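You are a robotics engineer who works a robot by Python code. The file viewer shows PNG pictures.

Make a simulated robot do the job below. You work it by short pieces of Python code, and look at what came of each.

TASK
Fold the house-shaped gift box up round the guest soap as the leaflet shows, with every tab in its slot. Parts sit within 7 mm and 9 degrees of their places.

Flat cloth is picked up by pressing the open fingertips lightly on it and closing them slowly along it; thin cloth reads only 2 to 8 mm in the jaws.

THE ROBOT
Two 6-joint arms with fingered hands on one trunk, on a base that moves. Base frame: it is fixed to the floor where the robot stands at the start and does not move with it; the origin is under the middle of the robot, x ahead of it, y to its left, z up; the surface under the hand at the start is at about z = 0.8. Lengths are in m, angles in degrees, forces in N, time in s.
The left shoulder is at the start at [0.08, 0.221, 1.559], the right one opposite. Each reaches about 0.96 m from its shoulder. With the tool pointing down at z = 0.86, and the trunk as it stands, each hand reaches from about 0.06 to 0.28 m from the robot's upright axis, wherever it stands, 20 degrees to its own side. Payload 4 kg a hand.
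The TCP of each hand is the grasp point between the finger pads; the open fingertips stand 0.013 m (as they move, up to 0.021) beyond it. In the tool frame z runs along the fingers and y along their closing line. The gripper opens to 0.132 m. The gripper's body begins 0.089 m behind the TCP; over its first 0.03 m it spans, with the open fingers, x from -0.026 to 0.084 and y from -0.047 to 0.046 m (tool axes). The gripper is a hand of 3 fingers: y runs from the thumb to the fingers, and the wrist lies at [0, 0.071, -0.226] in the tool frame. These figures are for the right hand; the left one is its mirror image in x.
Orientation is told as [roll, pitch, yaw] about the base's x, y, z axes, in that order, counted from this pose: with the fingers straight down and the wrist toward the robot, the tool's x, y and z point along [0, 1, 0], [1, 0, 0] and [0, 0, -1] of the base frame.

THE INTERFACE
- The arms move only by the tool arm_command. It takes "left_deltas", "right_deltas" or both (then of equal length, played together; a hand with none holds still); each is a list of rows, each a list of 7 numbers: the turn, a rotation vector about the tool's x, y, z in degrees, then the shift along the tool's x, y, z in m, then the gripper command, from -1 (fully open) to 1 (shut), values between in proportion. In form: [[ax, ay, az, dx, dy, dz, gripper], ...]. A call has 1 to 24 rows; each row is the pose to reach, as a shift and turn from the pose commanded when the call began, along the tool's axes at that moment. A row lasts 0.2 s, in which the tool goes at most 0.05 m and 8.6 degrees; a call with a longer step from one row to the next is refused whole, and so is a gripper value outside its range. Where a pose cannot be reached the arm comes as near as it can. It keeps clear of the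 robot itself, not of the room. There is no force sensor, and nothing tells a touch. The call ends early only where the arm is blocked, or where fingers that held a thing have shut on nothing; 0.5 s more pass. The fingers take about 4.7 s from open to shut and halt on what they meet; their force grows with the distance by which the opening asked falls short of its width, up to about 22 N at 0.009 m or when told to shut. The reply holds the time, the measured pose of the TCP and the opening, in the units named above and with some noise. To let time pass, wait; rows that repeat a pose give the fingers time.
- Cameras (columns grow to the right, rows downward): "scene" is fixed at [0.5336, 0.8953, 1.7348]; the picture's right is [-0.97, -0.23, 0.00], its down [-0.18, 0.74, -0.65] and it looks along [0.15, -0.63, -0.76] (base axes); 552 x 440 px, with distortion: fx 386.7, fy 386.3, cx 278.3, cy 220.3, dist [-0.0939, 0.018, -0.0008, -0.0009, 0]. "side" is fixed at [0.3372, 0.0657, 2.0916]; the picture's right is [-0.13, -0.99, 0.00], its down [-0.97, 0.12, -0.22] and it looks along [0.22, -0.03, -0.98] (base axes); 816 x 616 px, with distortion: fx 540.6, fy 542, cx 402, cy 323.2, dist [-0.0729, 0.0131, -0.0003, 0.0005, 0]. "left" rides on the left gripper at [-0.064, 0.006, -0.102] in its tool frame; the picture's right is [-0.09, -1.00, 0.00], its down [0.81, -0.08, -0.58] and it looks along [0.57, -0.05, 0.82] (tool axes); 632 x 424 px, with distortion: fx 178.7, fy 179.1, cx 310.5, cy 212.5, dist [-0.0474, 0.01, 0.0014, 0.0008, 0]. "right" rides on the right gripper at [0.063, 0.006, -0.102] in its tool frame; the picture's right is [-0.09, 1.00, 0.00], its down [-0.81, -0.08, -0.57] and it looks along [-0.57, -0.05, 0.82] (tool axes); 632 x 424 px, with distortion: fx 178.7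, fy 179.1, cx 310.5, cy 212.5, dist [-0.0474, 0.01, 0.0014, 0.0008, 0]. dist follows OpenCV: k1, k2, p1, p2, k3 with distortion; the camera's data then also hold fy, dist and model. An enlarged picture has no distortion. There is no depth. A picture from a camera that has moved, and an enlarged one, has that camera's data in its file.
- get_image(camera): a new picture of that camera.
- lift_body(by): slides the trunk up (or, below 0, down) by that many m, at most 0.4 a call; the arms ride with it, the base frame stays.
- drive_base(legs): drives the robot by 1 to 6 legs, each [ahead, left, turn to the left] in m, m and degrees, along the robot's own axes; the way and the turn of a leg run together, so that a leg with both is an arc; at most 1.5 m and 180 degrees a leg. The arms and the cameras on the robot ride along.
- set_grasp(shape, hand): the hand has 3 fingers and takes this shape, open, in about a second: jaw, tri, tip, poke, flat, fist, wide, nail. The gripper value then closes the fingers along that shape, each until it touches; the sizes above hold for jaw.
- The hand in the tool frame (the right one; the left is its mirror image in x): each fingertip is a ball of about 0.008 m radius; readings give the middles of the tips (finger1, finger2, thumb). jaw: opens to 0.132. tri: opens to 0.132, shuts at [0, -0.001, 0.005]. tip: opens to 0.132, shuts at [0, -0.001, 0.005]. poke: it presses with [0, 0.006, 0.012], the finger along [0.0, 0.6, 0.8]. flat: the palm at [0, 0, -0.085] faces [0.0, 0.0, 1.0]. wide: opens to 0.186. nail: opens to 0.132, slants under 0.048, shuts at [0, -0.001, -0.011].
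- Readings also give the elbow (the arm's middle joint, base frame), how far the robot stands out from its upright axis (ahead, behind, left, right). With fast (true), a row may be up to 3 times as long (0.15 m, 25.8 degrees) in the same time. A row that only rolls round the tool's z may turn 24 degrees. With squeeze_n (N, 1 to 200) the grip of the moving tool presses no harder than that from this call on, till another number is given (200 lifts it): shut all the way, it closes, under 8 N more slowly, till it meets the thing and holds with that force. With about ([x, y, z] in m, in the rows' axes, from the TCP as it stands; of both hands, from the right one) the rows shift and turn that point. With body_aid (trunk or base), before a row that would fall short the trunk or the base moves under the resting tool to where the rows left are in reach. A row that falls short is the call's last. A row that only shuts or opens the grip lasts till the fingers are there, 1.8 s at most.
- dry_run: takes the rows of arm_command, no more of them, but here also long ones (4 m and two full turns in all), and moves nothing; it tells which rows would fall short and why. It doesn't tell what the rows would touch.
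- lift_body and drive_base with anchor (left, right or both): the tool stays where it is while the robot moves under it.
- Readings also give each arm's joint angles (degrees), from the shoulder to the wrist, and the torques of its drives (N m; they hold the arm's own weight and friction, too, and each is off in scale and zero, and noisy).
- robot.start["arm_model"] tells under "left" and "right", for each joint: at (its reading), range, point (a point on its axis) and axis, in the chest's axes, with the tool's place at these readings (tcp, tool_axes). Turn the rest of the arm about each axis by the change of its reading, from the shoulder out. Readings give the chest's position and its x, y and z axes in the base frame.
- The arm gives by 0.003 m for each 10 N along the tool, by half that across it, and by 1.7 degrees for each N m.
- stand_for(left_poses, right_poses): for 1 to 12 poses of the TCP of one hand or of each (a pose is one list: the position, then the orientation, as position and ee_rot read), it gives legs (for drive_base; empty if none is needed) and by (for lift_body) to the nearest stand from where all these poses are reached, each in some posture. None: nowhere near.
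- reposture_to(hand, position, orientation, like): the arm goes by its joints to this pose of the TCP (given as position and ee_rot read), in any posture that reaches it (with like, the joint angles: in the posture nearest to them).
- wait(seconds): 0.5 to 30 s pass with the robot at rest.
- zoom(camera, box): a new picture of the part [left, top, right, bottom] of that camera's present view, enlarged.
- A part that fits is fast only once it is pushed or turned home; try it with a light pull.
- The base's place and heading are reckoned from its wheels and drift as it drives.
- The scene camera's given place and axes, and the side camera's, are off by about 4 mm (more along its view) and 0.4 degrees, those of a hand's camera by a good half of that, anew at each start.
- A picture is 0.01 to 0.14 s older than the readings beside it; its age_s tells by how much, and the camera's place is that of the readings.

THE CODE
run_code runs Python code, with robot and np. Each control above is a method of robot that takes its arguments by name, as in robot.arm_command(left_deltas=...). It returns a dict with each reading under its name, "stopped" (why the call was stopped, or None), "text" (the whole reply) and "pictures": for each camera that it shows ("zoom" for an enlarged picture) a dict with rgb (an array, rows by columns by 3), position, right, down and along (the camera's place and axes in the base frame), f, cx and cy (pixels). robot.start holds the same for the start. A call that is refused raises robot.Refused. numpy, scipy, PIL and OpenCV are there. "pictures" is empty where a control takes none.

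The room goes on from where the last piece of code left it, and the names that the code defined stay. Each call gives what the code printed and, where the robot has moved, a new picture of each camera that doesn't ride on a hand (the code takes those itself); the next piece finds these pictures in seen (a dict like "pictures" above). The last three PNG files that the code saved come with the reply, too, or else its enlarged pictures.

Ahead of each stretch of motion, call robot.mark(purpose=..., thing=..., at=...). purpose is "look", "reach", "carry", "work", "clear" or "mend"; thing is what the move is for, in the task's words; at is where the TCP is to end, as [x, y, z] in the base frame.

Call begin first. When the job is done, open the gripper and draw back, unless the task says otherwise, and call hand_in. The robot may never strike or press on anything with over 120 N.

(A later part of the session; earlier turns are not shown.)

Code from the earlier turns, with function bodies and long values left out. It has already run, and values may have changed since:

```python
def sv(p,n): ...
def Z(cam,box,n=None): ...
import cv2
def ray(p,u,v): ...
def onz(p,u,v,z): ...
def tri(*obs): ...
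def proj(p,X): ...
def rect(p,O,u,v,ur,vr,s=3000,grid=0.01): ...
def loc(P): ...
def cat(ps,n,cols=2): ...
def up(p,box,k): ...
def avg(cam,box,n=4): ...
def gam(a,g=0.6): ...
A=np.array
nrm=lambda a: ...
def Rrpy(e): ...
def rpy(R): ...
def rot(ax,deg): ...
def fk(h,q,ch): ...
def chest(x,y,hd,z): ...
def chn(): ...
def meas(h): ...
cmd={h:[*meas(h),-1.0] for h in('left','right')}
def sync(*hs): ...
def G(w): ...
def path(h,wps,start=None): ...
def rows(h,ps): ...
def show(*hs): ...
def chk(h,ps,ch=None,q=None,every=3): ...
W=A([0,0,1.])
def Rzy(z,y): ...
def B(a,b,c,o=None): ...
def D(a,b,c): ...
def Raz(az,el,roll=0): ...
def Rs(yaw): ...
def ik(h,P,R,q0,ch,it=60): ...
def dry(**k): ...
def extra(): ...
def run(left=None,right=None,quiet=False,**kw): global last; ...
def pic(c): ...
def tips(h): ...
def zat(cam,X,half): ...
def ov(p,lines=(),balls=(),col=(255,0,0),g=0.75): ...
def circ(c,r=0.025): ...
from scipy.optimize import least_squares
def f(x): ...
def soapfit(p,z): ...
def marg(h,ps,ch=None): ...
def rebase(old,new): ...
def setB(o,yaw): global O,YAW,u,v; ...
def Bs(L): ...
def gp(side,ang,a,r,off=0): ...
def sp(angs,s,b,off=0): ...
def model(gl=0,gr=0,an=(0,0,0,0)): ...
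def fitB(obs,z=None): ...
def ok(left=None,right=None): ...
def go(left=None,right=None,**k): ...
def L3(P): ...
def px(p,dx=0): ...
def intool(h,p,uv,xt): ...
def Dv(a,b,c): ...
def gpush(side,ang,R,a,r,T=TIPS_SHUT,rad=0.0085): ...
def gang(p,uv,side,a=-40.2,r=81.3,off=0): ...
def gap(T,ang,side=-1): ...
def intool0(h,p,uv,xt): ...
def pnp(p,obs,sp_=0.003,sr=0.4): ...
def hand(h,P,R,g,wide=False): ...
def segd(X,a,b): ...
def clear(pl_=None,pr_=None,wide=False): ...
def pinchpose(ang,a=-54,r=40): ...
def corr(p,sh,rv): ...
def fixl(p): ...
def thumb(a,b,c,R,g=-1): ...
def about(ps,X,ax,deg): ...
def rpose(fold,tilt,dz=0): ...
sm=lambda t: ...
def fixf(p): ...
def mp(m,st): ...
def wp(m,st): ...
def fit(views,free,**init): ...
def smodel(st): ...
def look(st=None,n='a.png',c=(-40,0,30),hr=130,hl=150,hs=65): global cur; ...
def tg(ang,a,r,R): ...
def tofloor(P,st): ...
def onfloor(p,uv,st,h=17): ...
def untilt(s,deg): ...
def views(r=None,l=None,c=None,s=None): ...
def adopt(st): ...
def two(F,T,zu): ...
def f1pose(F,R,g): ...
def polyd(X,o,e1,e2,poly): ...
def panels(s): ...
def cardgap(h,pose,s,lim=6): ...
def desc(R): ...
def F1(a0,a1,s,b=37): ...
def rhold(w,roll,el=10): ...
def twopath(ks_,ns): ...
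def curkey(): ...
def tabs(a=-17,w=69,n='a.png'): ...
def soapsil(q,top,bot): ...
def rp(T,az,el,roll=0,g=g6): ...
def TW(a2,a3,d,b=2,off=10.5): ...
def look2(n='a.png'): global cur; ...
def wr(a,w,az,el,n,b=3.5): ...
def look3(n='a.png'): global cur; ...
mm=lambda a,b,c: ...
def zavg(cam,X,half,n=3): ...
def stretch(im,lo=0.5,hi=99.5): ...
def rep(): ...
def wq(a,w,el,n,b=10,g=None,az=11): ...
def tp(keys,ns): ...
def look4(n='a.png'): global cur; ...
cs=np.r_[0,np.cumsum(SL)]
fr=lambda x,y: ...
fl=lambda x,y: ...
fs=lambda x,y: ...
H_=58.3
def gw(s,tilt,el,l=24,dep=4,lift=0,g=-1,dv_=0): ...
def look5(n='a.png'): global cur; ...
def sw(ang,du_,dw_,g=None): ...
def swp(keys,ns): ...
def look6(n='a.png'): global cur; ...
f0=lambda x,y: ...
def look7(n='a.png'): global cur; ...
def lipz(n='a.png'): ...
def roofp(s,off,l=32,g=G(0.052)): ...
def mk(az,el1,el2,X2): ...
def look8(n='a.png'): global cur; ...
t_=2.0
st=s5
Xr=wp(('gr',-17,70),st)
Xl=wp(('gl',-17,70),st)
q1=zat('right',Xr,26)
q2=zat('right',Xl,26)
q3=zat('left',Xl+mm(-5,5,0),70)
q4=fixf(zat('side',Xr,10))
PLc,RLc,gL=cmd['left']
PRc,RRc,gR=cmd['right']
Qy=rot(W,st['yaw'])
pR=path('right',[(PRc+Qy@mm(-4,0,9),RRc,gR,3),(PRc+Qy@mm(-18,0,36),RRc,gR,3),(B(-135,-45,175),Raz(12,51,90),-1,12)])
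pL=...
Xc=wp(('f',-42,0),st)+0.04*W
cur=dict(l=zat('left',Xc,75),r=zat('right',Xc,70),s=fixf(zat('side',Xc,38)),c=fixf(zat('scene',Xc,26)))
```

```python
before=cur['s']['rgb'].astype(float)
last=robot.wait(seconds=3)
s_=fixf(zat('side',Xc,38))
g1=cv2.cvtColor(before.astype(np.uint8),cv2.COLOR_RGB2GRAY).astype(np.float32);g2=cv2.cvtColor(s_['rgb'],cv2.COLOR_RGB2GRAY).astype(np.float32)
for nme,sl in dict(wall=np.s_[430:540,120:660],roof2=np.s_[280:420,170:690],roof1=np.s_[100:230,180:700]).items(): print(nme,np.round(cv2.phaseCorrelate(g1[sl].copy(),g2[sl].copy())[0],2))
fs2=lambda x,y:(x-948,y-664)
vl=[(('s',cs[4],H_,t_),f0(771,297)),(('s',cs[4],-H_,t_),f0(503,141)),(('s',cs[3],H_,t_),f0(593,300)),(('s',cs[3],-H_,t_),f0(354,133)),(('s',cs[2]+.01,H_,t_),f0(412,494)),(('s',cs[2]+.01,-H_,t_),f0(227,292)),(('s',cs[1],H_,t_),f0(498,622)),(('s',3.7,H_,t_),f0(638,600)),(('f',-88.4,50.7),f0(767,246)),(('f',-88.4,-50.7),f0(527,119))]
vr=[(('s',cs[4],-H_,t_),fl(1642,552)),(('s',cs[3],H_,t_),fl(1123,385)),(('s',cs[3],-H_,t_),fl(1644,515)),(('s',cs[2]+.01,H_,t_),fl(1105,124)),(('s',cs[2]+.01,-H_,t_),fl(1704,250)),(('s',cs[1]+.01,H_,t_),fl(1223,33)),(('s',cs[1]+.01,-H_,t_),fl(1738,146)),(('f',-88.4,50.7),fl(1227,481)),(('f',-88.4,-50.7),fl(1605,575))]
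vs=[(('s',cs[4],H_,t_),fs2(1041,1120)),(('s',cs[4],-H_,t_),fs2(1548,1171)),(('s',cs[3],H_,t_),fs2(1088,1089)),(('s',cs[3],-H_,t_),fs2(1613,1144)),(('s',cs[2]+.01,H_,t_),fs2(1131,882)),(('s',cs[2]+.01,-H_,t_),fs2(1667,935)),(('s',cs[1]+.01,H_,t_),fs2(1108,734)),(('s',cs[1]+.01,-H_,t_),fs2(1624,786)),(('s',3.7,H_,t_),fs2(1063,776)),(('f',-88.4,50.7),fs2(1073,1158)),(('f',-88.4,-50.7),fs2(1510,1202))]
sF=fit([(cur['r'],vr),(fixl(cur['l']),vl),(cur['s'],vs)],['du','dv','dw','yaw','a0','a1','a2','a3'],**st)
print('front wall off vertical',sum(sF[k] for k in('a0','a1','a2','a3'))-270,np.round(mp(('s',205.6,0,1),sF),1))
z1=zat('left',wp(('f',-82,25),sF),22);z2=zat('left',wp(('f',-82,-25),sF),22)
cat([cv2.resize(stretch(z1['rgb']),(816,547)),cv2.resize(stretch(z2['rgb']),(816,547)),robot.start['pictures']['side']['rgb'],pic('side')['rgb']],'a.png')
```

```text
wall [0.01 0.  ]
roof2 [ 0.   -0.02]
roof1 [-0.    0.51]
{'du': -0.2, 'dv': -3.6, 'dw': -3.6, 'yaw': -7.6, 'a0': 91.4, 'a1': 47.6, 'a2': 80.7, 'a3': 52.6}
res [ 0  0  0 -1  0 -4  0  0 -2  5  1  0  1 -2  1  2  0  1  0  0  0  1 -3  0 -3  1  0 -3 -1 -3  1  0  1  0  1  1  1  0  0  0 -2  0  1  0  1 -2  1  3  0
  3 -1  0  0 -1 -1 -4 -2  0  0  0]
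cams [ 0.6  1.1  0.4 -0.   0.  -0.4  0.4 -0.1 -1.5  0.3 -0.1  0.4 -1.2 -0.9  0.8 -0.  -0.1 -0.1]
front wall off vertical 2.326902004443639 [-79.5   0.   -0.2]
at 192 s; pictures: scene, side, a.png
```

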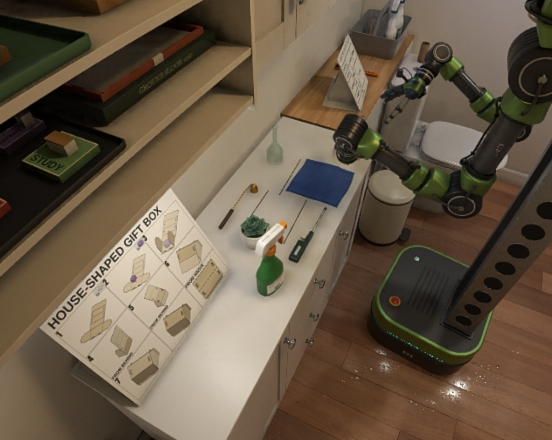

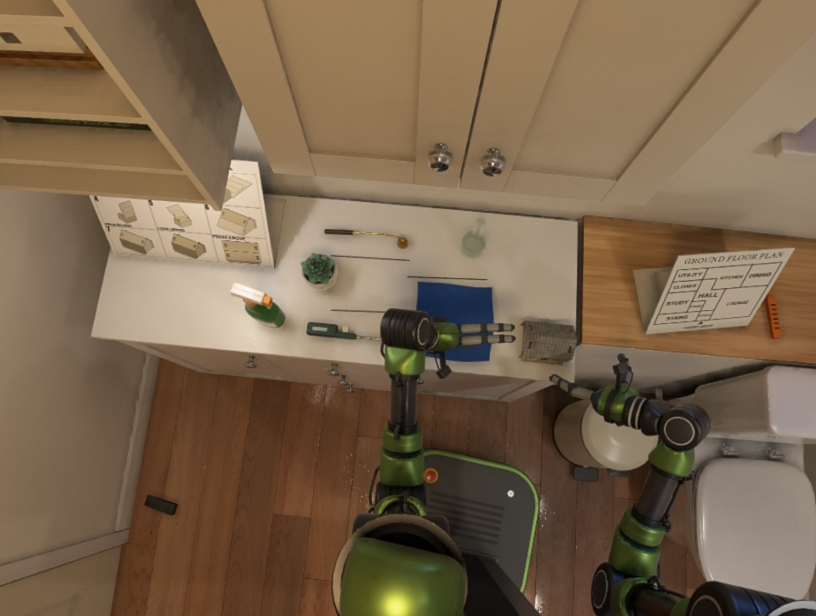

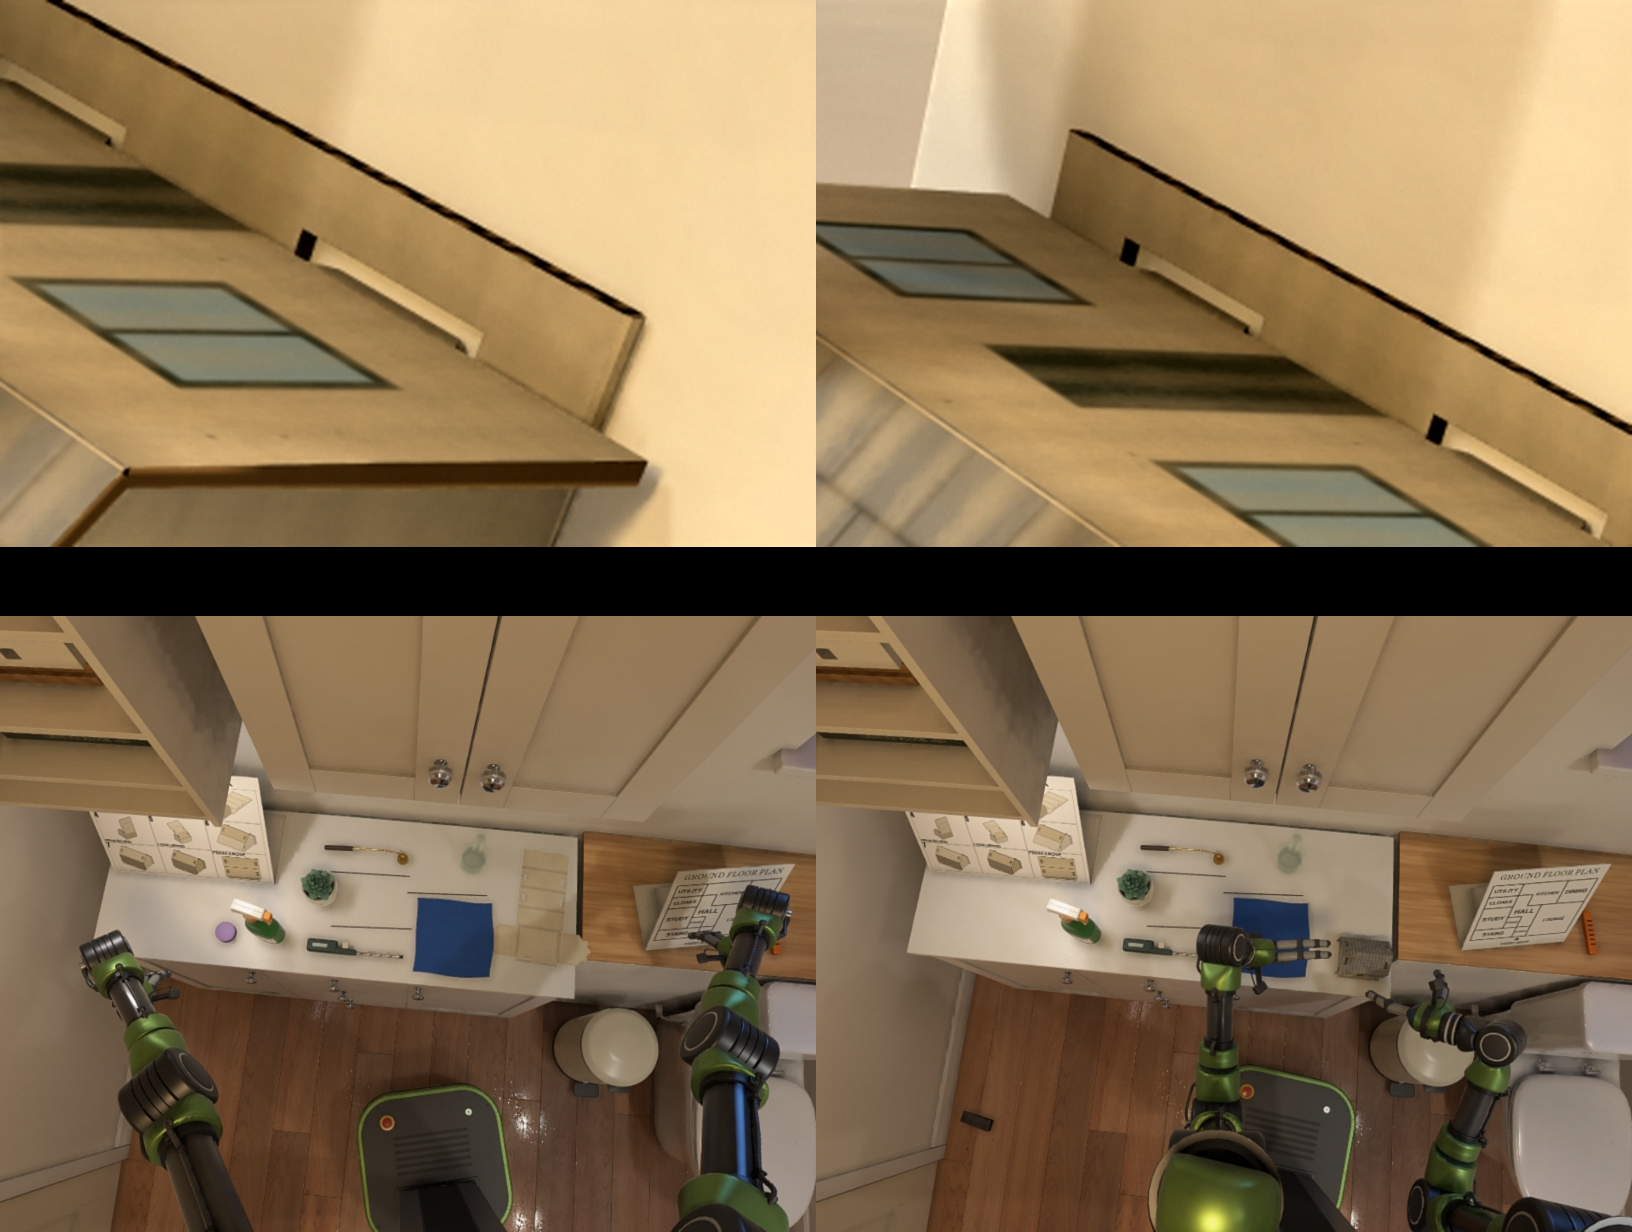

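```python
p=pic('side')
X=least_squares(lambda x:proj(p,[x[0],x[1],0.015])[0]-A([161,505]),[0,0.9]).x;X=A([*X,0.015]);print(X)
ims=[]
for k,q in robot.start['pictures'].items():
    d=(X-A(q['position']))@A(q['along']);a_=proj(q,X)[0];print(k,round(d,2),np.round(a_))
    im=gam(q['rgb'],.7).copy()
    if d>0 and abs(a_).max()<2000: cv2.circle(im,(int(a_[0]),int(a_[1])),25,(255,0,0),1)
    if k in('left','side','right'): ims.append(im)
ims.append(gam(Z('side',[120,475,200,535])['rgb'],.6))
cat(ims,'a.png')
```

```text
[0.2233 0.9893 0.015 ]
scene 1.2 [361. 588.]
right -0.03 [1.6106e+08 7.8815e+08]
left 1.14 [349. 186.]
side 1.98 [161. 505.]
at 192 s; pictures: a.png
```

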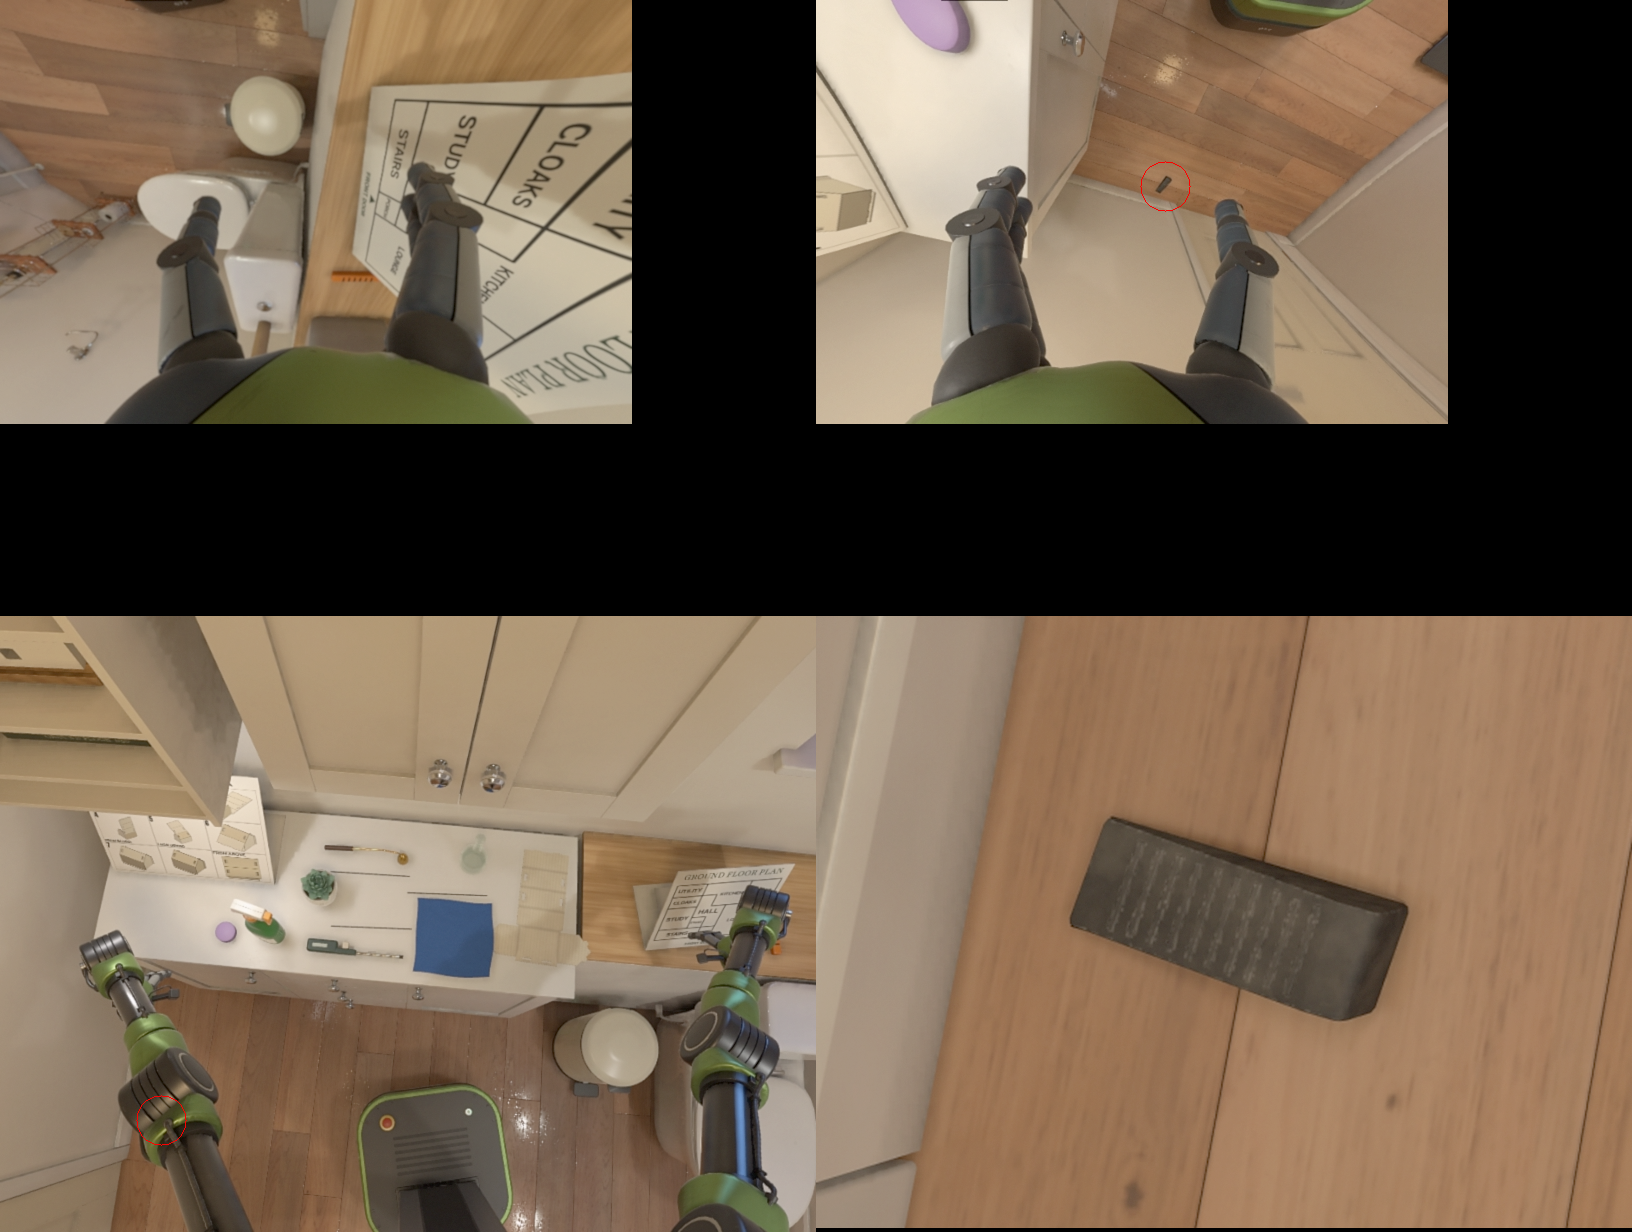

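Request:
hand_in()

```text
Handed in.
```

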